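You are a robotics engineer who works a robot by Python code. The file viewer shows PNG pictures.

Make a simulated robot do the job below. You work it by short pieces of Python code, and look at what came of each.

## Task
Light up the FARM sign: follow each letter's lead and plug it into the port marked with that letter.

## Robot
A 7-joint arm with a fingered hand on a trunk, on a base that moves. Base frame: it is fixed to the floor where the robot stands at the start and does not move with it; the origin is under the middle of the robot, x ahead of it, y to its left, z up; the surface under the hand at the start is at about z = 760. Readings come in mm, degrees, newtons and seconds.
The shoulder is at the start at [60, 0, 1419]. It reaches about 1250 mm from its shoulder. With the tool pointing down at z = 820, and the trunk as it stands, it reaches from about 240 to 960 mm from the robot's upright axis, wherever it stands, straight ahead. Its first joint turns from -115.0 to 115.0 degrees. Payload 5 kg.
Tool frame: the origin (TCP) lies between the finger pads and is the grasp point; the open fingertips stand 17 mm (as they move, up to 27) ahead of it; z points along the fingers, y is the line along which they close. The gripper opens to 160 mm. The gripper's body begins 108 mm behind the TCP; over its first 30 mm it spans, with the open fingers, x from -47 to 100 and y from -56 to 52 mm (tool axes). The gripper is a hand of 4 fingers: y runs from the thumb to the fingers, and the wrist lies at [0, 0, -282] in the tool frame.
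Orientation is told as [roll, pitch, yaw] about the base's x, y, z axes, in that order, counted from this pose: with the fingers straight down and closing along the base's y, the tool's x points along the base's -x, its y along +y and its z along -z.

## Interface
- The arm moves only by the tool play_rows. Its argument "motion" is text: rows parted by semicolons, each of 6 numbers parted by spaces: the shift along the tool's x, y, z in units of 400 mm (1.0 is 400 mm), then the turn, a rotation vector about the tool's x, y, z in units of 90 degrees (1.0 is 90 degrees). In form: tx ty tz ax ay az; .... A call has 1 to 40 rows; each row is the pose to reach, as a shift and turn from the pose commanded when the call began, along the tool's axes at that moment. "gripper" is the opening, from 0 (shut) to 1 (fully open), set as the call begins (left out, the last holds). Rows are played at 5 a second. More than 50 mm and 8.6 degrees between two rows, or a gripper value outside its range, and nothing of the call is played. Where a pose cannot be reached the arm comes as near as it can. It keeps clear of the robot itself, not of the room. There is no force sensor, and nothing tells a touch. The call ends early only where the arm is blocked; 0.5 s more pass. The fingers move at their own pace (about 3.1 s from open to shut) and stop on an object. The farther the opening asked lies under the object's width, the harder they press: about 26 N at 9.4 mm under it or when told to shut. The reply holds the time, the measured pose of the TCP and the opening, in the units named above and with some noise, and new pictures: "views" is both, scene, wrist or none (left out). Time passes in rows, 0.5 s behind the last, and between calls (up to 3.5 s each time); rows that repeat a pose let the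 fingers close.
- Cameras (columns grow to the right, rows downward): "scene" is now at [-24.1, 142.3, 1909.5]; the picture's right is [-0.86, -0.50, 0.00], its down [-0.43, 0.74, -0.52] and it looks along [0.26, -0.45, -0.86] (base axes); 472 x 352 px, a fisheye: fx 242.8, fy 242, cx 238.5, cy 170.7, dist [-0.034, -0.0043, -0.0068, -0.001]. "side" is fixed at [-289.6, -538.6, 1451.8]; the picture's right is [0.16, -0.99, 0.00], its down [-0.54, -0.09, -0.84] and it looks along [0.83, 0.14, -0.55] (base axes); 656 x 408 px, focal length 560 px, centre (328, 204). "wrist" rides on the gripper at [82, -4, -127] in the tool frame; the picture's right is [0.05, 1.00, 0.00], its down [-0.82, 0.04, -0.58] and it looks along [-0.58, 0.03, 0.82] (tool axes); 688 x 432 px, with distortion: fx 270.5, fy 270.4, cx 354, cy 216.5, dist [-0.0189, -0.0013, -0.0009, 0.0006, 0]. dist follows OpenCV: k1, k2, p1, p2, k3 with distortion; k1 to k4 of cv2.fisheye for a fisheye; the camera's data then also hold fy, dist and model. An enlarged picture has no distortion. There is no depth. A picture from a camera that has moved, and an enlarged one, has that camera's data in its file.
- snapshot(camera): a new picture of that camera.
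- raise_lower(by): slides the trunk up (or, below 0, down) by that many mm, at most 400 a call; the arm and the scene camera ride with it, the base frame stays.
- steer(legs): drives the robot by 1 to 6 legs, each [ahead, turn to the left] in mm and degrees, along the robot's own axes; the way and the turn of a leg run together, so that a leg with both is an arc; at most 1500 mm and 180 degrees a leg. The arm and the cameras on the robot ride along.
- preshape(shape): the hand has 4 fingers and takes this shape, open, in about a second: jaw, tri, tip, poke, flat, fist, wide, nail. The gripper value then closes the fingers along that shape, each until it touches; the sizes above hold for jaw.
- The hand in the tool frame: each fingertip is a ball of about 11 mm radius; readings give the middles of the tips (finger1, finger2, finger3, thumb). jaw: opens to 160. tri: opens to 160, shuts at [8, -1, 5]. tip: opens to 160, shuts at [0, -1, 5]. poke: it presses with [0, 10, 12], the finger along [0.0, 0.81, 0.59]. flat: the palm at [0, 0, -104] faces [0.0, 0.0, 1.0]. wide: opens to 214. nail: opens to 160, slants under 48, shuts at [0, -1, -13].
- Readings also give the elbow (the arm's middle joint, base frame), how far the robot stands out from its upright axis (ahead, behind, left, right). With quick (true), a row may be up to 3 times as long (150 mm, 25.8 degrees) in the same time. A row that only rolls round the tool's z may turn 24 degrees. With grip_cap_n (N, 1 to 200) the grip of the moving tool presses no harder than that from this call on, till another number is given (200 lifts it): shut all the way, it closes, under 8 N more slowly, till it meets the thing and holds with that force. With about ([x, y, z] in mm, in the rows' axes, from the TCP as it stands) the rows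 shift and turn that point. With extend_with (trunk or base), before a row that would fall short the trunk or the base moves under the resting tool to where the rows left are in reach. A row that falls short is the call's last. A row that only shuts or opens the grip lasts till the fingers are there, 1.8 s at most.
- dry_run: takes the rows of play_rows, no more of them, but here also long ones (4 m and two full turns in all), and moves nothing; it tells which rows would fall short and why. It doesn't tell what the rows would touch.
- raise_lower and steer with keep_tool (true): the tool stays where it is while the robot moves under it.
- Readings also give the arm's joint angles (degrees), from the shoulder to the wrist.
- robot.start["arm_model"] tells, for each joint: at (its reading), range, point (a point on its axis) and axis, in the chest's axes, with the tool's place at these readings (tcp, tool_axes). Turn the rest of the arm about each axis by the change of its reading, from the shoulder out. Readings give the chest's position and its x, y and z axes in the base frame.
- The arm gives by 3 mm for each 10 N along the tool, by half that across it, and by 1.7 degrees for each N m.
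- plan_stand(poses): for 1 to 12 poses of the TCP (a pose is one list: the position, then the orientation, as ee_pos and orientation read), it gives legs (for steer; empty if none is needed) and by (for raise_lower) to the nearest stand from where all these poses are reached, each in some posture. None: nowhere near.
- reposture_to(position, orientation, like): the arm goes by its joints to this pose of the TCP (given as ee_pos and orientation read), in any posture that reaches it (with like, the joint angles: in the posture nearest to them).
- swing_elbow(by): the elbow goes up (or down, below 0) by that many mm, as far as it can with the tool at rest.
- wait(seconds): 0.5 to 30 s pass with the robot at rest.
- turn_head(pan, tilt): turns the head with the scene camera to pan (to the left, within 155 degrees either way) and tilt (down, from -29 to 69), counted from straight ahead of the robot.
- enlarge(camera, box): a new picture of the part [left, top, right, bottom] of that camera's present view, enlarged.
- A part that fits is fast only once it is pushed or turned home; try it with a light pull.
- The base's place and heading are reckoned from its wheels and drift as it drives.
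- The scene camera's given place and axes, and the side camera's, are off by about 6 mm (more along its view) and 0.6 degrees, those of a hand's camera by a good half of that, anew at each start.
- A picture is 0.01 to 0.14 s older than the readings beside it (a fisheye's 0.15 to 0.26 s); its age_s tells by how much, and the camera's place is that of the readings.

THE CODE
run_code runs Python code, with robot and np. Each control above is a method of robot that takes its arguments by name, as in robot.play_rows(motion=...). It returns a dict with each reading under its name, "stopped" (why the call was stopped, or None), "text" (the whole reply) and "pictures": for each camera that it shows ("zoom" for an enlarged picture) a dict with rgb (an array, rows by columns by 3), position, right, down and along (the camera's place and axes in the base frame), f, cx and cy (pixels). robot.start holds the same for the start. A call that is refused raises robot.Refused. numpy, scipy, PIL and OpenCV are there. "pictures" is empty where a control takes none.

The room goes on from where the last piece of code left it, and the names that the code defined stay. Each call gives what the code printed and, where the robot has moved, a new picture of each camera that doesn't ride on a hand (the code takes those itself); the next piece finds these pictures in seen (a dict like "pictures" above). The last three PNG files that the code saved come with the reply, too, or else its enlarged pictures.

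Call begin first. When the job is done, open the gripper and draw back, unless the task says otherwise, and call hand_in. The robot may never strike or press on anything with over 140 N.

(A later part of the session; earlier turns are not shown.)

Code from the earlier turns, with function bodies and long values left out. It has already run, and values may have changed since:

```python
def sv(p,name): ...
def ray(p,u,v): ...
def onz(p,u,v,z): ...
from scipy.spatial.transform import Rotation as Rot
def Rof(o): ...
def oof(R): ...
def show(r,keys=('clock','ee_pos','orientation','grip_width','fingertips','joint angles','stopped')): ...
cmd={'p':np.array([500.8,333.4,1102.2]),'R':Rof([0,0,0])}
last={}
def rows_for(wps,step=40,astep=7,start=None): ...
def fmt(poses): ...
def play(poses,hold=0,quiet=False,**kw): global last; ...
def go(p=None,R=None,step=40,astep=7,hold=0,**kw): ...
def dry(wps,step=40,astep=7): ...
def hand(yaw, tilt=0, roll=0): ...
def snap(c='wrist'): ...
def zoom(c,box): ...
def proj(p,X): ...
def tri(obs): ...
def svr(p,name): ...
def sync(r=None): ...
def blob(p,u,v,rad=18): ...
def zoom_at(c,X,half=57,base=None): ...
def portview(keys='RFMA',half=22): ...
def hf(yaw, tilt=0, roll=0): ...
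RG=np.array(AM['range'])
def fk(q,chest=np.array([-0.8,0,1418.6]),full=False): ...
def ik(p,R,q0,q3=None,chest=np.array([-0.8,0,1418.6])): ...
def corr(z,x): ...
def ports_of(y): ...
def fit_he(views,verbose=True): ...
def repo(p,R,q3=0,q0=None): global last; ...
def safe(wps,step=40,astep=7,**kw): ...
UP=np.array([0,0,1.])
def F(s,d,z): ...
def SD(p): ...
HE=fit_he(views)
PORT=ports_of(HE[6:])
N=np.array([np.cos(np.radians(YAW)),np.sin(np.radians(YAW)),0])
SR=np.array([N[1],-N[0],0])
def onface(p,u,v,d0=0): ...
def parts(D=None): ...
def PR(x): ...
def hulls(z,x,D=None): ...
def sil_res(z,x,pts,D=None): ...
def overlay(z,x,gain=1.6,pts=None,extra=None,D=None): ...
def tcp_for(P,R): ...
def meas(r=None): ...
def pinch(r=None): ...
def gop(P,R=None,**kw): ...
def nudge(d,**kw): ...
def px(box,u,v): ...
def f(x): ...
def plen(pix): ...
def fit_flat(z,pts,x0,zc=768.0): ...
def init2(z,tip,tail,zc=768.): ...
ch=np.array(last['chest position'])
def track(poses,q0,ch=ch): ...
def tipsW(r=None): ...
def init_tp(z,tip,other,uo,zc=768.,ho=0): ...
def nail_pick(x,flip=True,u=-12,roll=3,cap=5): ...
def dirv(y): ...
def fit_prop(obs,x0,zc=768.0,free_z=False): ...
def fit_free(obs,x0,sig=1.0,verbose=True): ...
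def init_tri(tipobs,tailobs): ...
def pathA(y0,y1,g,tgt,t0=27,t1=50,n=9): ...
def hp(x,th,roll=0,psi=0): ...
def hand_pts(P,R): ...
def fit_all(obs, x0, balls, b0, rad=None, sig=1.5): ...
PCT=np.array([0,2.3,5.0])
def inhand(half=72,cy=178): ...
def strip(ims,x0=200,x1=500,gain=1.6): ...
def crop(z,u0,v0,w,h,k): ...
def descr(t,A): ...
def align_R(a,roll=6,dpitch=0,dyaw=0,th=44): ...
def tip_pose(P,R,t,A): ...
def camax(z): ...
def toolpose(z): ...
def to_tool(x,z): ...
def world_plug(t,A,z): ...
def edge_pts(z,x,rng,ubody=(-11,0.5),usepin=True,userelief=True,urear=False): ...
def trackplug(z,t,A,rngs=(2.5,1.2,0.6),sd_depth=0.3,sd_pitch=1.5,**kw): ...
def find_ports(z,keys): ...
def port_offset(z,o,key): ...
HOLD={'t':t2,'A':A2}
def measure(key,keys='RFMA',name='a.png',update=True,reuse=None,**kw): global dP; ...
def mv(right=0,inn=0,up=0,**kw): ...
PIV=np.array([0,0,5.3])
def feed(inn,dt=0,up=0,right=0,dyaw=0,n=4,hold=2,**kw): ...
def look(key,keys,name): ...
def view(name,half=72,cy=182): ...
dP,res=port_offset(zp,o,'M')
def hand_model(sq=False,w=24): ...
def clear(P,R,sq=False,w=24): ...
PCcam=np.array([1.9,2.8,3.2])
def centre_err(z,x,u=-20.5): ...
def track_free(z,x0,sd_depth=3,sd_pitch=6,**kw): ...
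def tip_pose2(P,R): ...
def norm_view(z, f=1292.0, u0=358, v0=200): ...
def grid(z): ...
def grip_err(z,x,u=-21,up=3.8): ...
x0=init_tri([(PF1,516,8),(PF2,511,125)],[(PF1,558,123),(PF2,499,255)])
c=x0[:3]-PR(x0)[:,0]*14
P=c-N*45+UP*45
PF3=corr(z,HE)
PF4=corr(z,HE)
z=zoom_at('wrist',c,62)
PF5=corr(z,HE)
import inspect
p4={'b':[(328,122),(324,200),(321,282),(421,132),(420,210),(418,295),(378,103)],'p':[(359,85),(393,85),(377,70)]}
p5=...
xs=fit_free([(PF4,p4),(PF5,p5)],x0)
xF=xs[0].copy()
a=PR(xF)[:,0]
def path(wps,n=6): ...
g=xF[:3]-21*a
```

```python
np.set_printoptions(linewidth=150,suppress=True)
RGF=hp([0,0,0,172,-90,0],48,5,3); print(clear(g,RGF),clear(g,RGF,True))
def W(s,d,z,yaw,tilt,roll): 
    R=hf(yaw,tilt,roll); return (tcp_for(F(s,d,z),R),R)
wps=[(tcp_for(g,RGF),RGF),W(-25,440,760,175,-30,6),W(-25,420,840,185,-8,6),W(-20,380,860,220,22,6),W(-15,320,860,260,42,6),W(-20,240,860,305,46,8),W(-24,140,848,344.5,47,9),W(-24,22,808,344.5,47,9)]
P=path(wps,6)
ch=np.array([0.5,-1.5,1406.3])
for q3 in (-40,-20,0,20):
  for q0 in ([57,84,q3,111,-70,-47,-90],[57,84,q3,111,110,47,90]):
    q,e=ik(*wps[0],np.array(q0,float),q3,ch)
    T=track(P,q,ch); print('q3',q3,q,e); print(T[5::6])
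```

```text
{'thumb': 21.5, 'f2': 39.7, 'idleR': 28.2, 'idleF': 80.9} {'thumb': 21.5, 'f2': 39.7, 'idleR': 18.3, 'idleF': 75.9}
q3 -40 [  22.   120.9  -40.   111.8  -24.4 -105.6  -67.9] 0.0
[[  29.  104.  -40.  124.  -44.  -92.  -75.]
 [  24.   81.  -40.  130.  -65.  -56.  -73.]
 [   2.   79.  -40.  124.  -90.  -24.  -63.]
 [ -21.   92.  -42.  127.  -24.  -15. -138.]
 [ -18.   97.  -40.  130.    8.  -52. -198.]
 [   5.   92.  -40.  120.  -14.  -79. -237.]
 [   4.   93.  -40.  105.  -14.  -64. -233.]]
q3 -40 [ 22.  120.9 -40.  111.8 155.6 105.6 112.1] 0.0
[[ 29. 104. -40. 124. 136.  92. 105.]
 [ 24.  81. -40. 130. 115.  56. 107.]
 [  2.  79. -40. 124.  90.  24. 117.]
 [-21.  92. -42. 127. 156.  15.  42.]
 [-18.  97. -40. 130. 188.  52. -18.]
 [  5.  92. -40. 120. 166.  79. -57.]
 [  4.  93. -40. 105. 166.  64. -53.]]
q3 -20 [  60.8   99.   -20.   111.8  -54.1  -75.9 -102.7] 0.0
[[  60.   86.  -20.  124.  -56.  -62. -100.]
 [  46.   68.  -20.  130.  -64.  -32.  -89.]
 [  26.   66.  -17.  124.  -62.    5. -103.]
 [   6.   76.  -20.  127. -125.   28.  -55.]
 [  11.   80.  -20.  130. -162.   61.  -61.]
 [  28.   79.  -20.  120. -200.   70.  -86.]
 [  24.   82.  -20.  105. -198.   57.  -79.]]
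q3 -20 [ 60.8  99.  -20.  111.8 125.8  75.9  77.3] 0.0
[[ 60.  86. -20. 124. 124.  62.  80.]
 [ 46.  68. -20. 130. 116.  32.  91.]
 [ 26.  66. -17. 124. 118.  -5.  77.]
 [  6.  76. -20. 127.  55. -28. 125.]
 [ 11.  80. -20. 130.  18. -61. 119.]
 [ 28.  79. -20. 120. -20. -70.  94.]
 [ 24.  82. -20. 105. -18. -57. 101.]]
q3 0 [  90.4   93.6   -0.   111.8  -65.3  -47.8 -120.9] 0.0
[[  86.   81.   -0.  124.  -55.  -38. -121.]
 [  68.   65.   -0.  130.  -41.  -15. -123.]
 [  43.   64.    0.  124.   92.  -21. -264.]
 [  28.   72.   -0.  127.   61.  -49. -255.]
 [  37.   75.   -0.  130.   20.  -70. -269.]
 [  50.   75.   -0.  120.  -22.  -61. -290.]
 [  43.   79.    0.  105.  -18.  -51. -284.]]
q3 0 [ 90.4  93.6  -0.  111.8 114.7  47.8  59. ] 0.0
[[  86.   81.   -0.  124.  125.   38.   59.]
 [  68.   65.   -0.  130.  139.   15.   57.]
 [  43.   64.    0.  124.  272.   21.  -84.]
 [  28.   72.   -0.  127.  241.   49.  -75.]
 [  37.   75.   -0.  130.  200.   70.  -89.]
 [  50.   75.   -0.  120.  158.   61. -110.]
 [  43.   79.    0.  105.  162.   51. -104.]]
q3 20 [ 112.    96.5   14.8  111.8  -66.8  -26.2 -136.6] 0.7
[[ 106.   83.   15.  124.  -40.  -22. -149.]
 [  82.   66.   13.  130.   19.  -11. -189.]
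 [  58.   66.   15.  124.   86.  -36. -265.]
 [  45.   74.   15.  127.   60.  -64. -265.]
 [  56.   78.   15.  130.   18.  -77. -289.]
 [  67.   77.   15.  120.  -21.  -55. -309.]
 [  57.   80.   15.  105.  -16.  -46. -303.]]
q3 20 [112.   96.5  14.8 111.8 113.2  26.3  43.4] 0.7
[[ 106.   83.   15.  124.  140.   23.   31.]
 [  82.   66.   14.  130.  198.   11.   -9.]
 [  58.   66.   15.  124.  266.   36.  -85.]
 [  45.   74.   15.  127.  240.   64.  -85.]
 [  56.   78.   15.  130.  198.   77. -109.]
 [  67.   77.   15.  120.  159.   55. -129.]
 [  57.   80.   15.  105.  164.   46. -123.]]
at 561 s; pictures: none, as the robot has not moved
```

```python
print(SD(cmd['p']))
safe([(cmd['p']-60*N,cmd['R']),(F(0,510,900),hf(190,-25,0))])
r=robot.preshape(shape='tip'); PC=PCT.copy()
r=repo(F(0,480,940),hf(175,-30,5),q3=-20,q0=[60,70,-20,124,124,50,80])
print(r['text'][:900])
```

```text
[ -0.9 459.1 717.6]
t 563.3 pos [150.9, -333.7, 897.6] ori [0.0, -25.1, 10.0] err [-3.5  0.3 -2.4] 0.1 w 30.5 q [52.3, 75.4, -37.3, 136.8, -68.1, -67.8, -109.6]
like [ 71.6  61.1 -20.  139.5 109.4  51.6  77.2] 0.0
clock: 572.1 | ee_pos: [183.2, -342.5, 939.1] | orientation: [5.9, -29.7, -8.0] | joint angles: [71.7, 60.8, -19.9, 139.3, 109.0, 51.1, 77.9] | chest position: [1.0, -0.6, 1405.6] | stopped: None
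clock: 572.1
ee_pos: [183.2, -342.5, 939.1]
orientation: [5.9, -29.7, -8.0]
grip_width: 159.2
shape: tip
fingertips: [[29.5, 123.9, -14.6], [1.0, 89.8, 5.5], [-29.6, 125.0, -14.5], [0.6, -93.5, 3.9]]
joint angles: [71.7, 60.8, -19.9, 139.3, 109.0, 51.1, 77.9]
elbow: [188.7, -434.8, 1610.7]
trunk travel left (down, up): [-761.0, 229.0]
robot x, y, heading: [-2.4, -0.2, 0.1]
stands out: [310.0, 310.0, 350.0, 516.0]
chest position: [1.0, -0.6, 1405.6]
chest axes: [[1.0, 0.0, -0.0005], [0.0, 1.0, 0.0001], [0.0005, -0.0001, 1.0]]
head pan, tilt: [-45.0, 50.0]
at 572 s; pictures: scene, side
```

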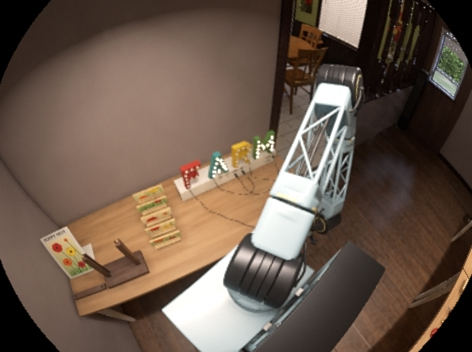

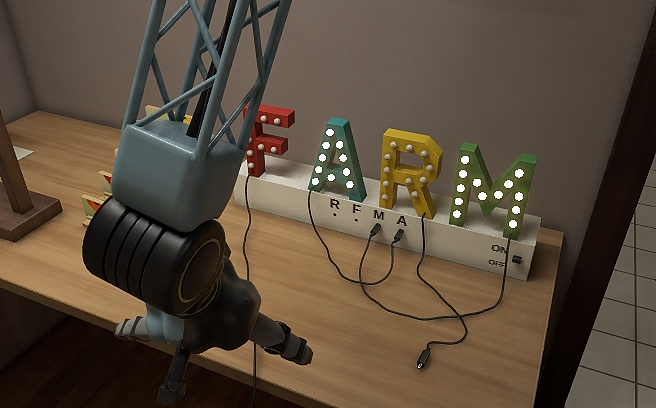

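```python
go(hold=10,gripper=24/160,grip_cap_n=200)
pre=g-25*RGF[:,2]-12*N
app=[(tcp_for(F(-20,500,800),RGF),RGF),(tcp_for(pre-30*N,RGF),RGF),(tcp_for(pre,RGF),RGF)]
def dr(w,step=40,astep=7):
    P=rows_for(w,step,astep); Q=P
    if len(P)>40: Q=[P[int(round(i))] for i in np.linspace(0,len(P)-1,40)]
    r=robot.dry_run(motion=fmt(Q)); print(len(P),r['text'][:500]); return r
r=dr(app); r=dr(app+wps)
print(r.keys())
```

```text
t 577.0 pos [182.8, -343.1, 939.7] ori [5.9, -29.7, -8.0] err [-0.5 -1.1 -0.3] 0.22 w 24.5 q [71.8, 60.8, -19.9, 139.3, 109.0, 51.1, 77.7]
8 every row is in reach
fingertips at the last pose, as now bent (base frame): [[194.0, -209.0, 705.0], [225.0, -311.0, 703.0], [239.0, -214.0, 743.0], [221.0, -359.0, 703.0]]
46 would fall short: row 37, 38, 39, 40 (row 37: the arm would meet the robot's body; short by 17.0 mm and 126.0 degrees; another posture of the arm reaches the last pose; with extend_with the robot looks for a place from which the rows are in reach)
fingertips at the last pose, as now bent (base frame): [[606.0, -553.0, 862.0], [627.0, -462.0, 810.0], [566.0, -549.0, 817.0], [637.0, -415.0, 804.0]]
dict_keys(['stopped', 'text', 'would fall short', 'fingertips at the last pose, as now bent (base frame)', 'pictures'])
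at 577 s; pictures: scene, side
```

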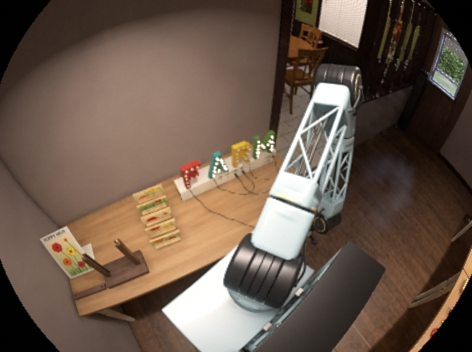

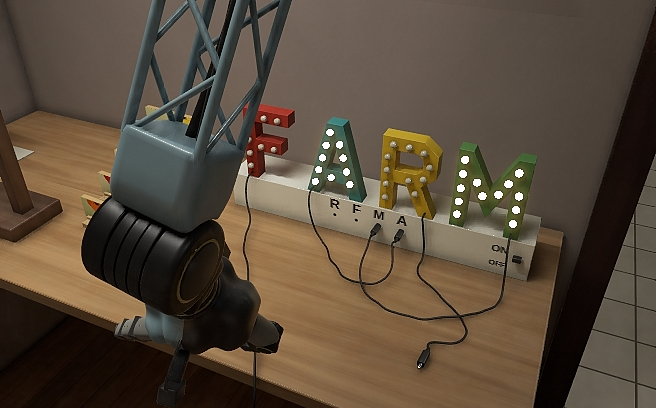

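```python
ch=np.array([1.0,-0.6,1405.6])
def jpath(qa,qb,n=8):
    for f in np.linspace(0,1,n+1):
        p,R=fk(qa+(qb-qa)*f,ch); P_=p+R@PC; a=R@(hf(0,48,0).T@np.array([1,0,0]))
        print(np.round(SD(P_)),'plug yaw %.0f pitch %.0f'%(np.degrees(np.arctan2(a[1],a[0]))%360,np.degrees(np.arcsin(a[2]))),'y-tilt %.0f'%np.degrees(np.arcsin(R[2,1])))
qa,e=ik(*W(-25,420,840,180,0,6),np.array([46,68,-20,130,116,32,91.]),-20,ch); print(qa,e)
for yaw in (180,195,210,225):
  for q3 in (-20,-10,0,10):
    qb,e=ik(*W(-20,370,860,yaw,44,6),np.array([30,70,q3,125,100,-20,100.]),q3,ch); print(yaw,q3,qb,e)
```

```text
[ 41.9  67.6 -20.  128.4 112.5  24.2 104.1] 0.0
180 -20 [ 31.1  72.8 -11.3 103.  164.  -44.5  64.8] 0.9
180 -10 [ 32.2  72.6 -10.  102.9 162.2 -44.9  66.3] 0.0
180 0 [ 40.9  71.9   0.  102.9 148.  -48.7  77.5] 0.0
180 10 [ 49.7  72.6  10.  102.9 135.8 -54.2  86.5] 0.0
195 -20 [ 20.2  73.8 -18.  107.5 164.  -36.3  57.5] 0.2
195 -10 [ 27.6  72.1 -10.  107.5 149.7 -39.4  69.1] 0.0
195 0 [ 36.8  71.3   0.  107.5 135.2 -45.2  80.2] 0.0
195 10 [ 45.9  72.1  10.  107.5 123.8 -52.4  88.2] 0.0
210 -20 [ 13.7  74.3 -20.  112.8 152.7 -28.1  60.8] 0.0
210 -10 [ 23.4  71.8 -10.  112.8 133.  -34.4  76.6] 0.0
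210 0 [ 33.1  71.   -0.  112.8 119.7 -42.4  86.1] 0.0
210 10 [ 42.8  71.8  10.  112.8 109.9 -51.4  91.8] 0.0
225 -20 [  9.4  74.6 -20.  118.4 127.  -21.8  78.1] 0.0
225 -10 [ 19.8  72.  -10.  118.4 110.6 -31.5  90. ] 0.0
225 0 [ 30.2  71.1  -0.  118.4 101.2 -41.7  94.8] 0.0
225 10 [ 40.5  72.   10.  118.4  94.3 -52.2  96.8] 0.0
at 577 s; pictures: none, as the robot has not moved
```

```python
qb,e=ik(*W(-20,370,860,215,44,6),np.array([30,70,-10,125,100,-20,100.]),-10,ch); print(qb)
jpath(qa,qb)
print(track(path([W(-20,370,860,215,44,6)]+wps[4:]),qb,ch)[2::3])
```

```text
[ 22.1  71.8 -10.  114.6 126.2 -33.1  80.4]
[-25. 420. 840.] plug yaw 173 pitch -48 y-tilt 6
[-18. 417. 832.] plug yaw 181 pitch -43 y-tilt 4
[-12. 413. 827.] plug yaw 188 pitch -37 y-tilt 2
[ -8. 408. 825.] plug yaw 194 pitch -32 y-tilt 1
[ -5. 402. 827.] plug yaw 199 pitch -26 y-tilt 1
[ -5. 394. 831.] plug yaw 203 pitch -20 y-tilt 2
[ -7. 387. 838.] plug yaw 207 pitch -15 y-tilt 3
[-12. 378. 848.] plug yaw 211 pitch -9 y-tilt 4
[-20. 370. 860.] plug yaw 215 pitch -4 y-tilt 6
[[ 18.  72. -10. 121.  94. -32.  98.]
 [ 17.  72. -10. 127.  60. -39. 113.]
 [ 18.  75. -10. 129.  39. -52. 114.]
 [ 24.  76. -10. 131.  19. -66. 104.]
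 [ 32.  76. -10. 127.  -1. -70.  92.]
 [ 39.  75. -10. 120. -22. -66.  82.]
 [ 36.  77. -10. 113. -20. -60.  86.]
 [ 33.  79. -10. 105. -19. -54.  89.]]
at 577 s; pictures: none, as the robot has not moved
```

```python
safe(app[:2],hold=2)
gop(pre-5*N,RGF,hold=4)
z=corr(zoom_at('wrist',xF[:3]-10*a,half=70,base=corr(snap(),HE)),HE)
x=xF.copy(); x[3]=172; x[4]=-90; x[5]=0
x,pts=track_free(z,xF,ubody=(-22,0.5),sd_pitch=1.5); print(x.round(1),SD(x[:3]))
sv(np.hstack([overlay(z,xF)[:,150:550],overlay(z,x,pts=pts)[:,150:550]]),'a.png'); sv(snap(),'b.png')
```

```text
t 579.0 pos [190.7, -324.7, 708.4] ori [4.2, -42.3, -5.6] err [0.2 1.7 1.3] 0.27 w 24.5 q [82.5, 93.1, -12.3, 115.2, 113.7, 62.3, 64.3]
t 580.0 pos [215.4, -333.5, 708.3] ori [4.0, -42.3, -5.7] err [ 0.8 -0.4  1.2] 0.11 w 24.5 q [81.0, 92.3, -10.4, 115.0, 115.3, 60.7, 65.1]
n 107 med res 0.03716546734116297
[ 249.7 -335.9  663.3   31.3  -89.3 -168. ] [-23.6 417.6 663.3]
at 580 s; pictures: scene, side, a.png, b.png
```

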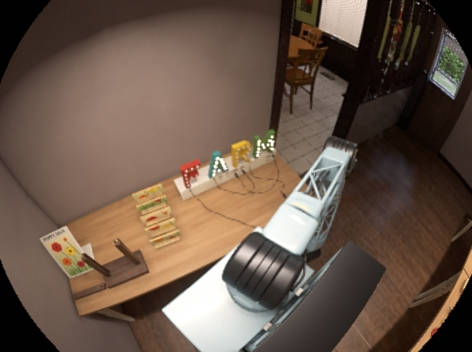

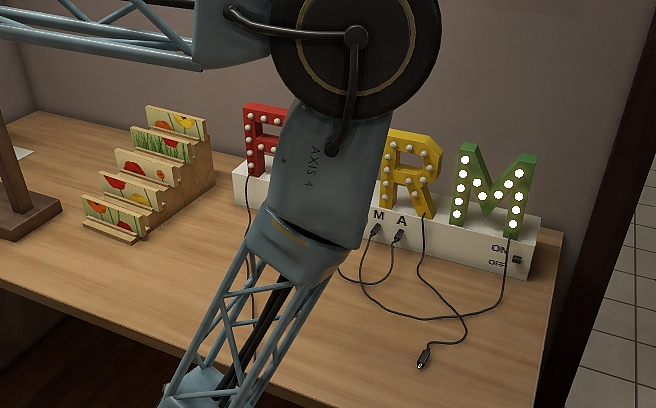

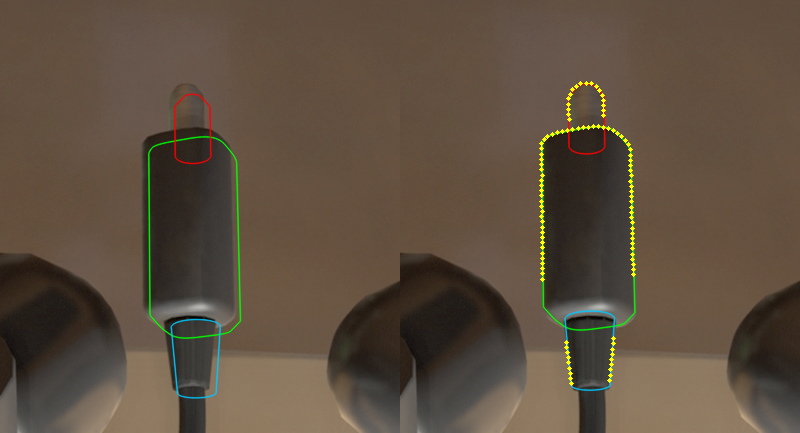

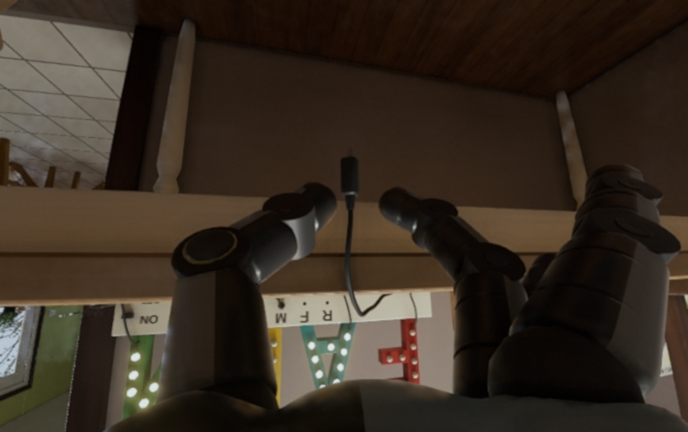

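```python
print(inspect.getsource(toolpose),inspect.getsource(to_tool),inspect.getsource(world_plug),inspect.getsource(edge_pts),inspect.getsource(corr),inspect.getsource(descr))
Z0=z; views=[z]
for dy in (-35,35):
    gop(pre-25*N+RGF[:,1]*dy*1.0+(-15*N if dy>0 else 0*N),RGF,hold=5)
    views.append(corr(zoom_at('wrist',xF[:3]-10*a,half=55,base=corr(snap(),HE)),HE))
gop(pre-25*N,RGF)
sv(np.hstack([overlay(v,x)[:,200:500] for v in views]),'a.png')
```

```text
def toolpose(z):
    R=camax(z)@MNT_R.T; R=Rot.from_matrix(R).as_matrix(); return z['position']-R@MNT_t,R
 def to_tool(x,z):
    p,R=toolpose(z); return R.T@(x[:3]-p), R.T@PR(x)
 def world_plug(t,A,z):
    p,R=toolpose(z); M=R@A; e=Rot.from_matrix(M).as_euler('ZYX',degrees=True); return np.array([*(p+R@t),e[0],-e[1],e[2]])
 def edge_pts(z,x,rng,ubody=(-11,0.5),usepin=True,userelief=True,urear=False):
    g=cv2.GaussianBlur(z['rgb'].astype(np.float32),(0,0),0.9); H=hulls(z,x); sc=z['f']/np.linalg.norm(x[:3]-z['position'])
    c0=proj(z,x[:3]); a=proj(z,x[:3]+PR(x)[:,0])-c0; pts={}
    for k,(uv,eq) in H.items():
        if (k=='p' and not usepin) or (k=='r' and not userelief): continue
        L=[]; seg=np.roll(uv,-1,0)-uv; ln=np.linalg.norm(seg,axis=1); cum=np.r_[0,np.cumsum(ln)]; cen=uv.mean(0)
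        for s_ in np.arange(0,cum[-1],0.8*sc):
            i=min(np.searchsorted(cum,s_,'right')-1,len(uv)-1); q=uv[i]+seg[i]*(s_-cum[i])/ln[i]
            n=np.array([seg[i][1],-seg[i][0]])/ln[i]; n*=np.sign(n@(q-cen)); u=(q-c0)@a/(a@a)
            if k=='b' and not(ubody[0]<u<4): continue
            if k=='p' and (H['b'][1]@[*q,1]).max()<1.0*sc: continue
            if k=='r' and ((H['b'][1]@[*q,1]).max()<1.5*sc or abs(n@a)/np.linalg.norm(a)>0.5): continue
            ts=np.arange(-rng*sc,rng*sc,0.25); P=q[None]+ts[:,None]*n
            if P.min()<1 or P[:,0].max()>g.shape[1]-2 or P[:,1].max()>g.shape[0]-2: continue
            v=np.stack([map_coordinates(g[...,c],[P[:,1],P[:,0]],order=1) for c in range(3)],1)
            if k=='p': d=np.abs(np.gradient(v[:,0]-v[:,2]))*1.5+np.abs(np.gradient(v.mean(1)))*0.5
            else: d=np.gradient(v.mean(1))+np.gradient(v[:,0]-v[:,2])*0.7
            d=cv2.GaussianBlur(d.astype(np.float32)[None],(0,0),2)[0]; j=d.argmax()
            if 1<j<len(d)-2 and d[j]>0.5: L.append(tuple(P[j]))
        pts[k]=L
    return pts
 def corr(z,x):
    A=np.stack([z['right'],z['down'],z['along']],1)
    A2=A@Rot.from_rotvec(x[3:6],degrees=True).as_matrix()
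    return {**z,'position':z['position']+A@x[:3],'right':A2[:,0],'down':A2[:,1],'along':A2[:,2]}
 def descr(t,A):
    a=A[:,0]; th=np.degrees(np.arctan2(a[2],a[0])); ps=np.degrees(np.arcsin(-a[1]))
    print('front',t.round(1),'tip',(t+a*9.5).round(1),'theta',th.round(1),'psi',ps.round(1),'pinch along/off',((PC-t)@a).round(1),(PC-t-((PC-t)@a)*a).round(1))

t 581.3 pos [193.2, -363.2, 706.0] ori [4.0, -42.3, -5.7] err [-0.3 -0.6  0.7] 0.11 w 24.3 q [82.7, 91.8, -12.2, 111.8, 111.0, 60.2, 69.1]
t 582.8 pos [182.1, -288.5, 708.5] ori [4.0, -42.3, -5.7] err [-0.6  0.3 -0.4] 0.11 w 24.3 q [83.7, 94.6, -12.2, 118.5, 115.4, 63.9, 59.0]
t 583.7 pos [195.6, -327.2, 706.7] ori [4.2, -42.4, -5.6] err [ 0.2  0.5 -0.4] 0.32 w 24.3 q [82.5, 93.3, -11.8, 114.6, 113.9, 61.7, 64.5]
at 584 s; pictures: scene, side, a.png
```

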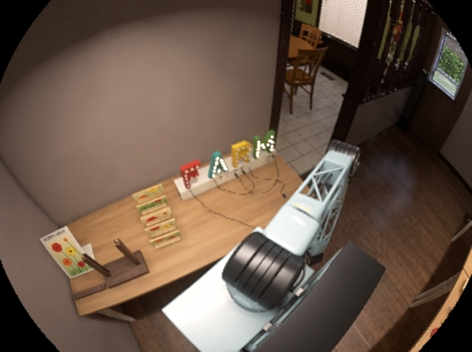

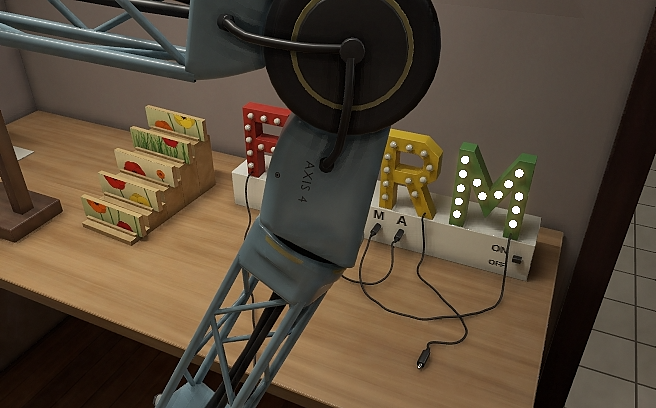

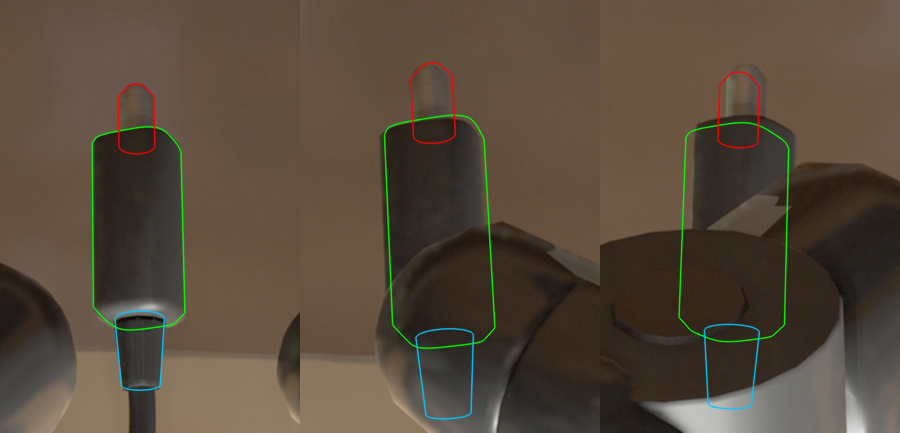

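```python
tp,res=tri([(views[0],(336.5,84)),(views[1],(331,63)),(views[2],(346,65))]); print(tp,SD(tp),res)
tp2,res=tri([(views[1],(331,63)),(views[2],(346,65))]); print(tp2,SD(tp2),res)
tp3,res=tri([(PF4,(377,70)),(PF5,(369,57))]); print(tp3,SD(tp3),res)
print(x[:3]+9.5*PR(x)[:,0], SD(x[:3]+9.5*PR(x)[:,0]))
# rotated-frame tracking (no gimbal lock)
QF=PR([0,0,0,172,-90,0])
def rotz(z,Q): return {**z,'position':Q.T@z['position'],'right':Q.T@z['right'],'down':Q.T@z['down'],'along':Q.T@z['along']}
def xrot(x,Q):
    e=Rot.from_matrix(Q.T@PR(x)).as_euler('ZYX',degrees=True); return np.array([*(Q.T@x[:3]),e[0],-e[1],e[2]])
for sd in (3,30):
    xq,pts=track_free(rotz(Z0,QF),xrot(x,QF),sd_depth=sd,ubody=(-24,0.5),sd_pitch=1.0); xw=xrot(xq,QF.T); print(xq.round(1),SD(xw[:3]))
```

```text
Traceback (most recent call last):
  File "code118", line 1, in <module>
    tp,res=tri([(views[0],(336.5,84)),(views[1],(331,63)),(views[2],(346,65))]); print(tp,SD(tp),res)
           ~~~^^^^^^^^^^^^^^^^^^^^^^^^^^^^^^^^^^^^^^^^^^^^^^^^^^^^^^^^^^^^^^^^^
  File "code4", line 59, in tri
    for p,u,v in obs:
        ^^^^^
ValueError: not enough values to unpack (expected 3, got 2)
at 584 s; pictures: none, as the robot has not moved
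```

```python
tp,res=tri([(views[0],336.5,84),(views[1],331,63),(views[2],346,65)]); print(tp,SD(tp),res)
tp2,res=tri([(views[1],331,63),(views[2],346,65)]); print(tp2,SD(tp2),res)
tp3,res=tri([(PF4,377,70),(PF5,369,57)]); print(tp3,SD(tp3),res)
print(x[:3]+9.5*PR(x)[:,0], SD(x[:3]+9.5*PR(x)[:,0]))
QF=PR([0,0,0,172,-90,0])
def rotz(z,Q): return {**z,'position':Q.T@z['position'],'right':Q.T@z['right'],'down':Q.T@z['down'],'along':Q.T@z['along']}
def xrot(x,Q):
    e=Rot.from_matrix(Q.T@PR(x)).as_euler('ZYX',degrees=True); return np.array([*(Q.T@x[:3]),e[0],-e[1],e[2]])
for sd in (3,30):
    xq,pts=track_free(rotz(Z0,QF),xrot(x,QF),sd_depth=sd,ubody=(-24,0.5),sd_pitch=1.0); xw=xrot(xq,QF.T); print(xq.round(1),SD(xw[:3]))
```

```text
[ 252.5337506  -335.58548107  651.58725514] [-24.7 415.  651.6] [0.24, 0.39, 0.52]
[ 252.26145476 -335.47477023  651.62510794] [-24.7 415.3 651.6] [0.44, 0.44]
[ 249.68819474 -334.96896033  653.88619156] [-24.5 417.9 653.9] [1.29, 1.29]
[ 249.83204149 -335.85321272  653.81658279] [-23.7 417.5 653.8]
n 113 med res 0.03863316787880967
[-663.3  297.9 -294.1   -0.3    0.4  -27.6] [-23.6 417.6 663.3]
n 113 med res 0.039532264374314174
[-663.2  297.9 -294.1   -0.3    0.4  -27.6] [-23.7 417.5 663.2]
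at 584 s; pictures: none, as the robot has not moved
```

```python
xw=xrot(xq,QF.T); aF=PR(xw)[:,0]; print(aF)
nF=QF[:,2]
g=xw[:3]-21*aF+nF*4.0
gop(g-25*RGF[:,2]+nF*5,RGF)
gop(g+nF*6,RGF,step=10,hold=4)
def servoF(name='a.png',up=3.8):
    global xq,z
    z=corr(inhand(cy=198),np.zeros(6)) if False else inhand(cy=198)
    zq=rotz(z,QF)
    xq,pts=track_free(zq,xq,ubody=(-17,0.5),sd_pitch=1.0,userelief=False); print(xq.round(1))
    e=QF@grip_err(zq,xq,u=-21,up=up); print('move',e.round(1))
    sv(np.hstack([overlay(zq,None)[:,150:550],overlay(zq,xq,pts=pts)[:,150:550]]),name); return e
e=servoF()
```

```text
[-0.00565978  0.00683752 -0.99996061]
t 584.3 pos [221.9, -336.8, 705.3] ori [4.1, -42.2, -5.6] err [ 1.2  0.4 -1. ] 0.16 w 24.3 q [80.9, 92.5, -9.8, 114.0, 115.4, 59.9, 65.6]
t 585.8 pos [235.2, -337.6, 687.6] ori [4.1, -42.2, -5.6] err [-1.3 -0.6 -0.2] 0.16 w 24.3 q [80.2, 94.2, -8.4, 111.9, 116.7, 58.9, 65.8]
n 80 med res 0.020078510238673648
[-663.3  298.3 -294.9   -0.4    0.4  -29.2]
pinch vs plug: along -21.7  toolY -0.1  up 12.2
front [ 7.6  1.9 27.4] tip [14.   1.5 34.4] theta 47.3 psi 2.7 pinch along/off -21.6 [ 7.  -0.6 -6.5]
move [ 8.4 -0.3 -0.7]
at 586 s; pictures: scene, side, a.png
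```

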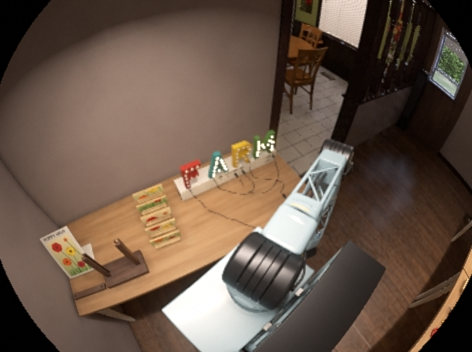

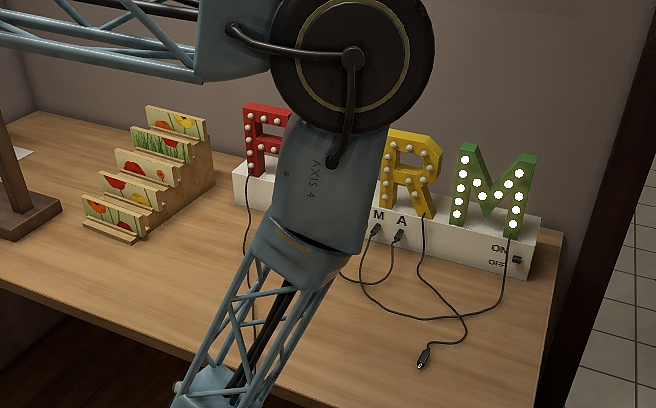

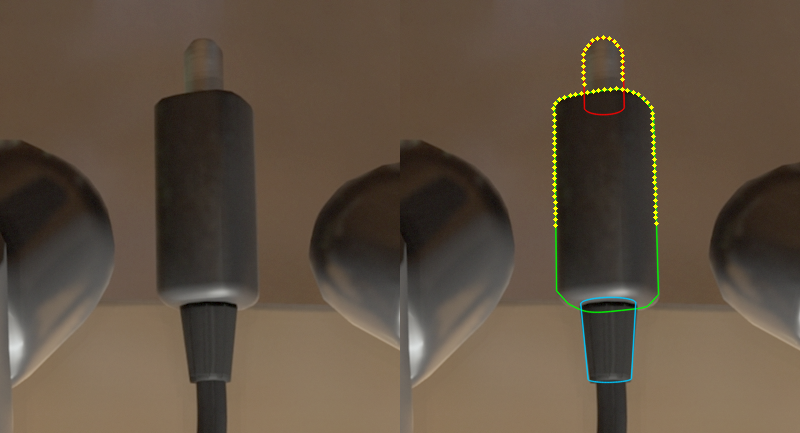

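```python
nudge(e,step=3,hold=4); e=servoF(); print(PCcam)
```

```text
t 587.3 pos [245.5, -338.0, 687.3] ori [4.1, -42.2, -5.6] err [ 0.6 -0.7  0.2] 0.16 w 24.3 q [79.1, 93.8, -8.1, 112.3, 117.6, 59.0, 66.0]
n 80 med res 0.021893021476445323
[-663.9  297.1 -295.3   -0.5    0.4  -30. ]
pinch vs plug: along -21.2  toolY 0.2  up 3.4
front [13.8  1.7 21.1] tip [20.3  1.3 28. ] theta 47.2 psi 2.6 pinch along/off -21.2 [ 0.5 -0.3 -0.5]
move [-0.4 -0.1 -0.2]
[1.9 2.8 3.2]
at 587 s; pictures: scene, side, a.png
```

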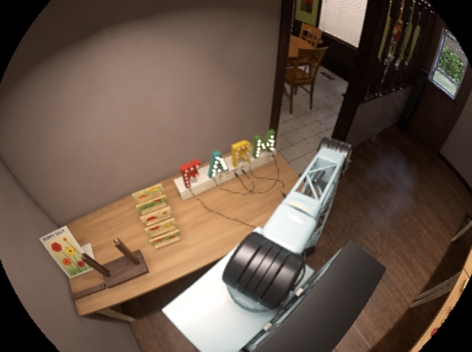

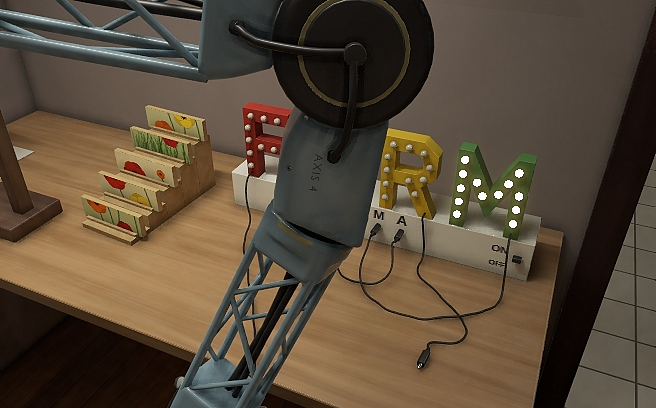

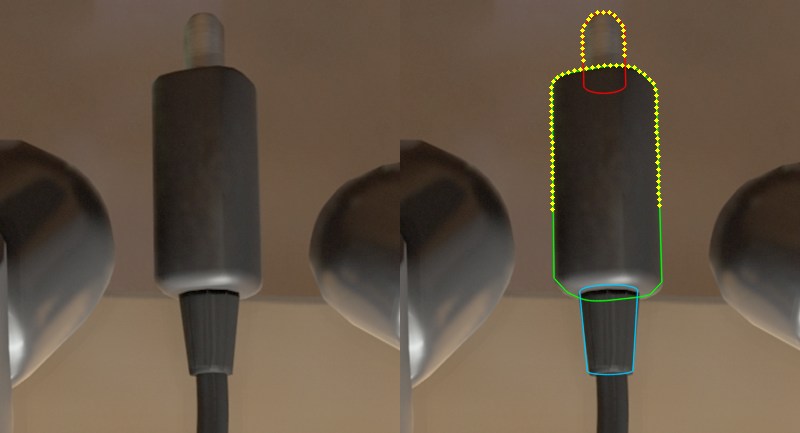

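```python
nudge(np.array([-0.2,0,0]),hold=0)
go(hold=7,gripper=0,grip_cap_n=5)
e=servoF()
print(last['fingertips'])
```

```text
t 587.8 pos [245.2, -336.8, 686.0] ori [4.1, -42.2, -5.6] err [ 0.5  0.5 -1.1] 0.16 w 24.3 q [79.2, 94.0, -8.1, 112.2, 117.6, 59.1, 66.0]
t 590.4 pos [245.2, -336.8, 686.1] ori [4.1, -42.2, -5.6] err [ 0.5  0.5 -1. ] 0.16 w 8.2 q [79.2, 94.0, -8.1, 112.2, 117.6, 59.1, 66.0]
n 72 med res 0.02938042225251106
[-663.9  298.2 -296.1    0.2    0.5  -27.1]
pinch vs plug: along -20.4  toolY 0.7  up 5.1
front [12.   0.9 21.6] tip [18.4  0.3 28.6] theta 47.2 psi 3.3 pinch along/off -20.4 [ 1.8  0.2 -1.7]
move [ 1.3 -0.8  0.6]
[[30.3, 99.9, 2.8], [-0.5, 13.8, 6.6], [-29.6, 103.8, 0.5], [-0.2, -18.3, 3.9]]
at 590 s; pictures: scene, side, a.png
```

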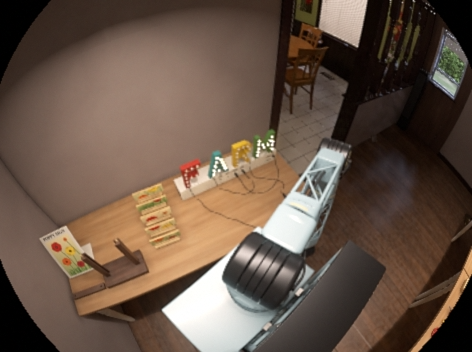

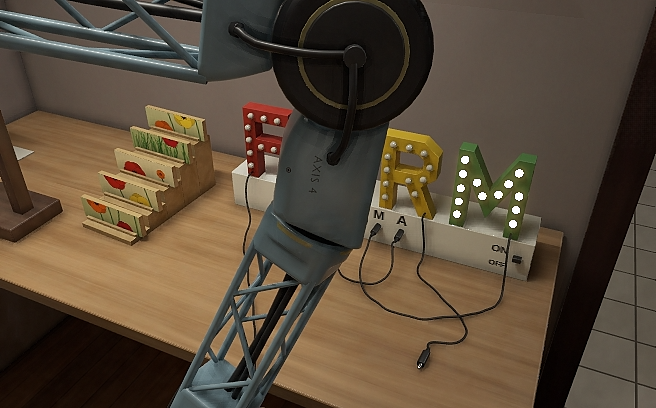

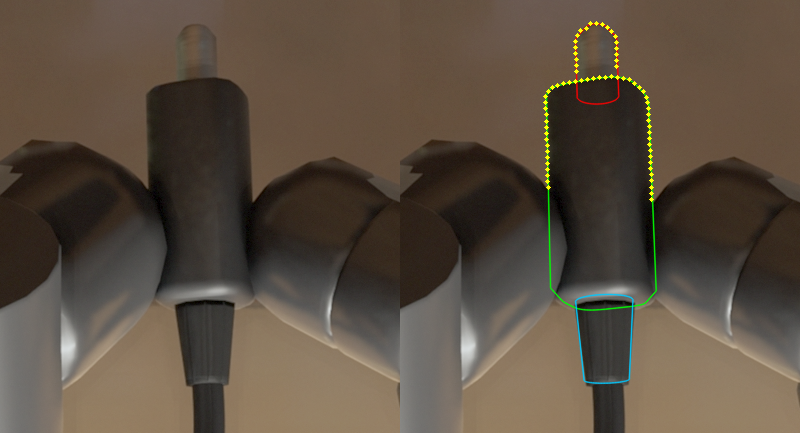

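```python
HOLD['t'],HOLD['A']=to_tool(xq,rotz(z,QF)); descr(HOLD['t'],HOLD['A'])
w1=[W(-25,436,705,173,-41,5),W(-25,440,745,174,-34,5),W(-25,438,790,176,-20,6),W(-25,420,840,180,0,6)]
for p_,R_ in path([(cmd['p'],cmd['R'])]+w1,2): print(clear(p_+R_@PC,R_,True,10))
safe(w1,step=15,astep=4,hold=2)
def chk(name='a.png',**kw):
    z=inhand(cy=198); Q=toolpose(z)[1]@HOLD['A']; zq=rotz(z,Q)
    x,pts=trackplug(zq,HOLD['t'],HOLD['A'],sd_depth=1,sd_pitch=3,**kw); t,A=to_tool(x,zq); descr(t,A)
    sv(np.hstack([overlay(zq,None)[:,150:550],overlay(zq,x,pts=pts)[:,150:550]]),name); return t,A
t_,A_=chk()
```

```text
front [12.   0.9 21.6] tip [18.4  0.3 28.6] theta 47.2 psi 3.3 pinch along/off -20.4 [ 1.8  0.2 -1.7]
{'thumb': 32.8, 'f2': 39.7, 'idleR': 21.1, 'idleF': 78.0}
{'thumb': 34.6, 'f2': 39.0, 'idleR': 24.9, 'idleF': 76.8}
{'thumb': 29.4, 'f2': 35.2, 'idleR': 26.5, 'idleF': 74.8}
{'thumb': 30.9, 'f2': 37.2, 'idleR': 29.6, 'idleF': 77.8}
{'thumb': 29.8, 'f2': 36.9, 'idleR': 38.0, 'idleF': 79.9}
{'thumb': 36.1, 'f2': 43.8, 'idleR': 52.1, 'idleF': 86.3}
{'thumb': 46.2, 'f2': 55.1, 'idleR': 66.1, 'idleF': 95.1}
{'thumb': 65.2, 'f2': 73.5, 'idleR': 83.5, 'idleF': 111.1}
t 594.2 pos [247.2, -336.9, 844.5] ori [6.0, 0.3, 0.0] err [-0.6 -0.1 -0.2] 0.3 w 8.2 q [55.7, 63.7, -6.7, 128.7, 127.9, 11.2, 82.1]
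n 85 med res 0.055362382865671245
front [12.3  1.  21.6] tip [18.9  0.4 28.4] theta 45.6 psi 3.3 pinch along/off -20.5 [ 2.1  0.2 -2. ]
at 594 s; pictures: scene, side, a.png
```

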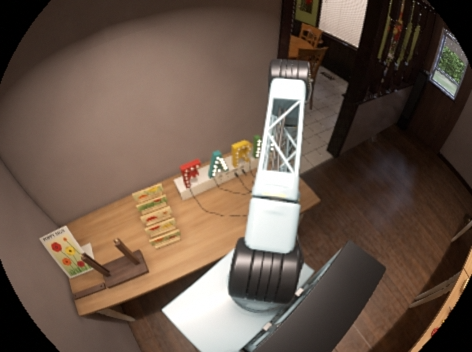

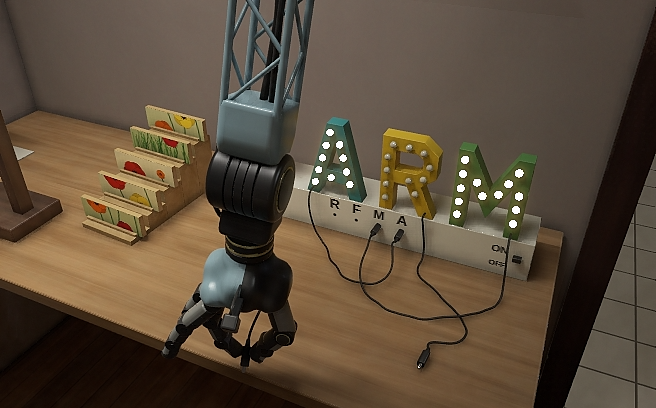

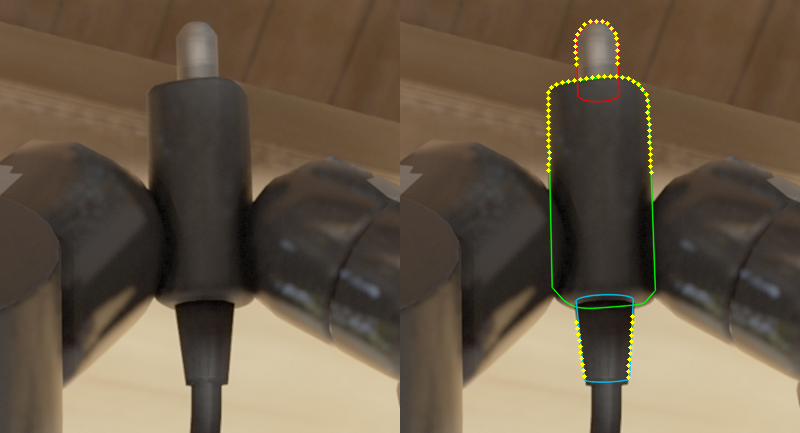

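```python
HOLD['t'],HOLD['A']=t_,A_
qa=np.array(last['joint angles']); ch=np.array(last['chest position'])
p_a,R_a=fk(qa,ch); off=cmd['p']-p_a; print(off)
qb,e=ik(*W(-20,370,860,210,44,6),np.array([30,70,-5,125,120,-30,90.]),-5,ch); print(qb,e)
jpath(qa,qb)
JP=[]
for f in np.linspace(0,1,9)[1:]:
    p_,R_=fk(qa+(qb-qa)*f,ch); JP.append((p_+off*(1-f),R_))
rest=[W(-15,320,860,260,44,6),W(-20,240,860,305,46,8),W(-24,140,848,344.5,47,9),W(-24,22,808,344.5,47,9)]
r=dr(JP+rest)
```

```text
[ 1.5377692   1.29965249 -1.08437654]
[ 28.1  70.5  -5.  113.1 126.3 -38.5  81.5] 0.0
[-23. 421. 841.] plug yaw 174 pitch -47 y-tilt 6
[-24. 422. 834.] plug yaw 179 pitch -42 y-tilt 6
[-24. 421. 831.] plug yaw 184 pitch -37 y-tilt 6
[-23. 418. 829.] plug yaw 188 pitch -31 y-tilt 6
[-21. 413. 831.] plug yaw 193 pitch -26 y-tilt 6
[-19. 406. 835.] plug yaw 197 pitch -20 y-tilt 6
[-18. 396. 841.] plug yaw 201 pitch -15 y-tilt 6
[-18. 385. 850.] plug yaw 205 pitch -9 y-tilt 6
[-20. 370. 860.] plug yaw 209 pitch -4 y-tilt 6
36 every row is in reach
fingertips at the last pose, as now bent (base frame): [[624.0, -536.0, 847.0], [629.0, -453.0, 808.0], [582.0, -532.0, 804.0], [636.0, -422.0, 806.0]]
at 594 s; pictures: scene, side
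```

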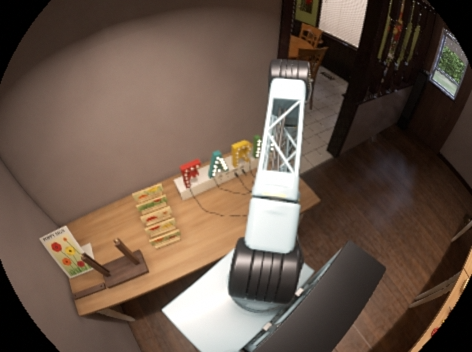

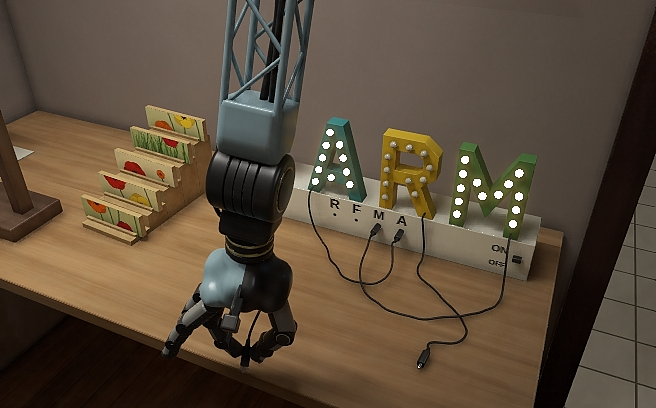

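```python
safe(JP,hold=1)
r=dr(rest)
safe(rest[:1],astep=5,hold=1)
t_,A_=chk()
```

```text
t 597.0 pos [298.1, -352.4, 863.9] ori [8.8, 43.7, 35.6] err [-0.3  0.3  0. ] 0.53 w 8.2 q [27.7, 70.5, -5.8, 112.9, 127.7, -38.0, 80.1]
25 every row is in reach
fingertips at the last pose, as now bent (base frame): [[624.0, -536.0, 847.0], [629.0, -453.0, 808.0], [582.0, -532.0, 804.0], [636.0, -422.0, 805.0]]
t 599.6 pos [345.7, -367.1, 861.7] ori [8.8, 43.7, 86.2] err [ 1.   0.3 -1.6] 0.37 w 8.2 q [4.6, 75.8, -20.0, 126.3, 58.9, -29.3, 122.5]
n 85 med res 0.03850561093331198
front [12.1  0.9 21.5] tip [18.5  0.4 28.6] theta 47.8 psi 3.3 pinch along/off -20.5 [ 1.6  0.2 -1.4]
at 600 s; pictures: scene, side, a.png
```

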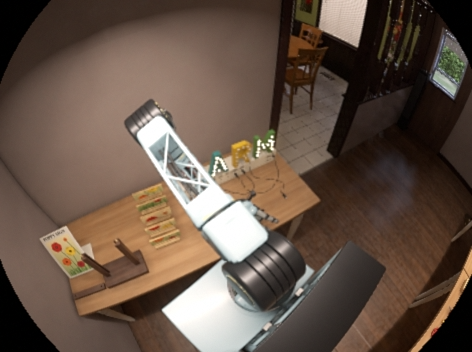

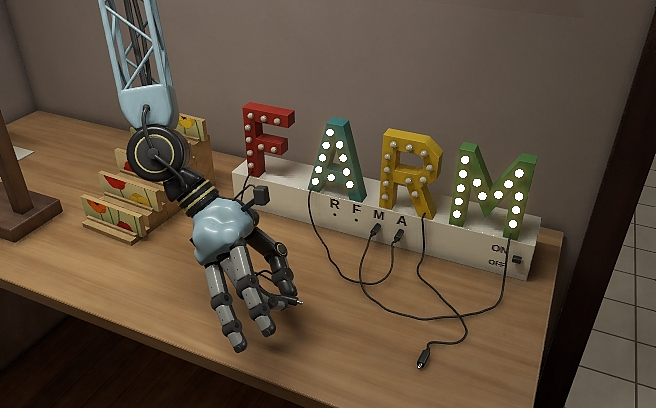

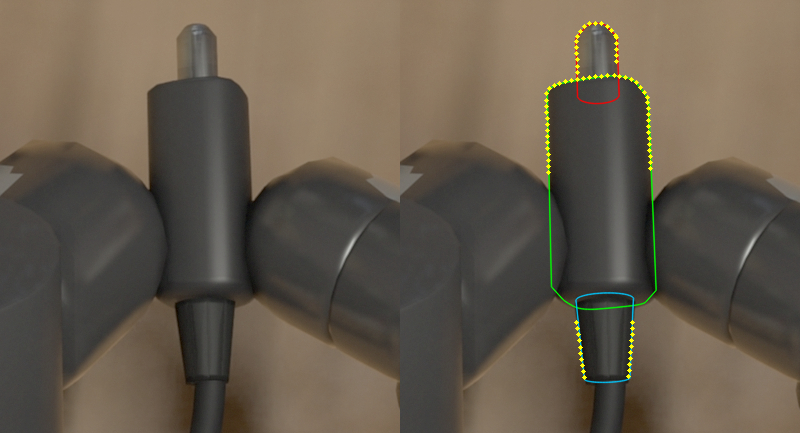

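```python
HOLD['t'],HOLD['A']=t_,A_
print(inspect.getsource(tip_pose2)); print(PIV)
RI=align_R(HOLD['A'][:,0],roll=17,dpitch=0.5,dyaw=1,th=47)
safe([W(-20,240,860,305,46,10),tip_pose2(PORT['F']-110*N+45*UP,RI)],astep=5,hold=2)
t_,A_=chk(); sv(snap(),'b.png')
def parts_at(P,R):
    t,R=tip_pose2(P,R); return {n:np.array([SD(v) for v in X@R.T+t]) for n,X in hand_model(True,8).items()}
for n,Y in parts_at(PORT['F']+9.5*N,RI).items():
    def segd(Y,a,b):
        a=np.array(a,float);b=np.array(b,float);u=np.clip((Y-a)@(b-a)/((b-a)@(b-a)),0,1); return np.linalg.norm(Y-a-u[:,None]*(b-a),axis=1).min()
    box=np.maximum(Y[:,1],Y[:,2]-846).min()
    print(n,'M body',round(segd(Y,[24,0,803],[24,27,803])-6,1),'M cord',round(segd(Y,[24,27,803],[24,70,795])-2.5,1),'A body',round(segd(Y,[71,0,803],[71,27,803])-6,1),'A cord',round(segd(Y,[71,27,803],[71,70,795])-2.5,1),'box',box.round(1),'minz',Y[:,2].min().round(),'min d',Y[:,1].min().round())
```

```text
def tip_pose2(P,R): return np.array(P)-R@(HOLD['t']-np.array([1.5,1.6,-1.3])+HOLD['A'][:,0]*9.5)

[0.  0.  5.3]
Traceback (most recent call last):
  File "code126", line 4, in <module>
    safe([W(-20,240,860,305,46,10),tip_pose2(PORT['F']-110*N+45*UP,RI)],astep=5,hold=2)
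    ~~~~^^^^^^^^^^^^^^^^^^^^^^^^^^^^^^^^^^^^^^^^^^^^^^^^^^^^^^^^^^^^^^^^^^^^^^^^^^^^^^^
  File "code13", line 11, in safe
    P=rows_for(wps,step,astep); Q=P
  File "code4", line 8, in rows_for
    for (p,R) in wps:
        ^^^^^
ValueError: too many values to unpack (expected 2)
at 600 s; pictures: none, as the robot has not moved
```

```python
safe([W(-20,240,860,305,46,10),(tip_pose2(PORT['F']-110*N+45*UP,RI),RI)],astep=5,hold=2)
t_,A_=chk(); sv(snap(),'b.png')
def segd(Y,a,b):
    a=np.array(a,float);b=np.array(b,float);u=np.clip((Y-a)@(b-a)/((b-a)@(b-a)),0,1); return np.linalg.norm(Y-a-u[:,None]*(b-a),axis=1).min()
def parts_at(P,R):
    t=tip_pose2(P,R); return {n:np.array([SD(v) for v in X@R.T+t]) for n,X in hand_model(True,8).items()}
def rep(P,R,others=(24,71)):
  for n,Y in parts_at(P,R).items():
    box=np.maximum(Y[:,1],Y[:,2]-846).min()
    print(n,[(s,round(segd(Y,[s,0,803],[s,27,803])-6,1),round(segd(Y,[s,27,803],[s,70,795])-2.5,1)) for s in others],'box',box.round(1),'minz',Y[:,2].min().round(),'min d',Y[:,1].min().round())
rep(PORT['F']+9.5*N,RI)
```

```text
t 603.7 pos [515.2, -405.5, 855.2] ori [25.2, 46.7, 178.9] err [0.5 0.3 0.4] 0.24 w 8.2 q [4.4, 90.2, -34.5, 121.7, -1.7, -74.7, 112.8]
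n 81 med res 0.042368783576768064
front [12.3  0.9 21.6] tip [18.7  0.4 28.6] theta 47.6 psi 3.3 pinch along/off -20.6 [ 1.6  0.2 -1.5]
thumb [(24, np.float64(45.0), np.float64(48.8)), (71, np.float64(92.0), np.float64(95.7))] box 7.5 minz 791.0 min d 8.0
f2 [(24, np.float64(12.0), np.float64(14.2)), (71, np.float64(48.6), np.float64(51.1))] box 10.4 minz 800.0 min d 10.0
idleR [(24, np.float64(37.8), np.float64(27.9)), (71, np.float64(10.4), np.float64(4.2))] box 39.8 minz 805.0 min d 40.0
idleF [(24, np.float64(49.6), np.float64(53.1)), (71, np.float64(40.6), np.float64(46.4))] box 4.9 minz 849.0 min d -0.0
at 604 s; pictures: scene, side, a.png, b.png
```

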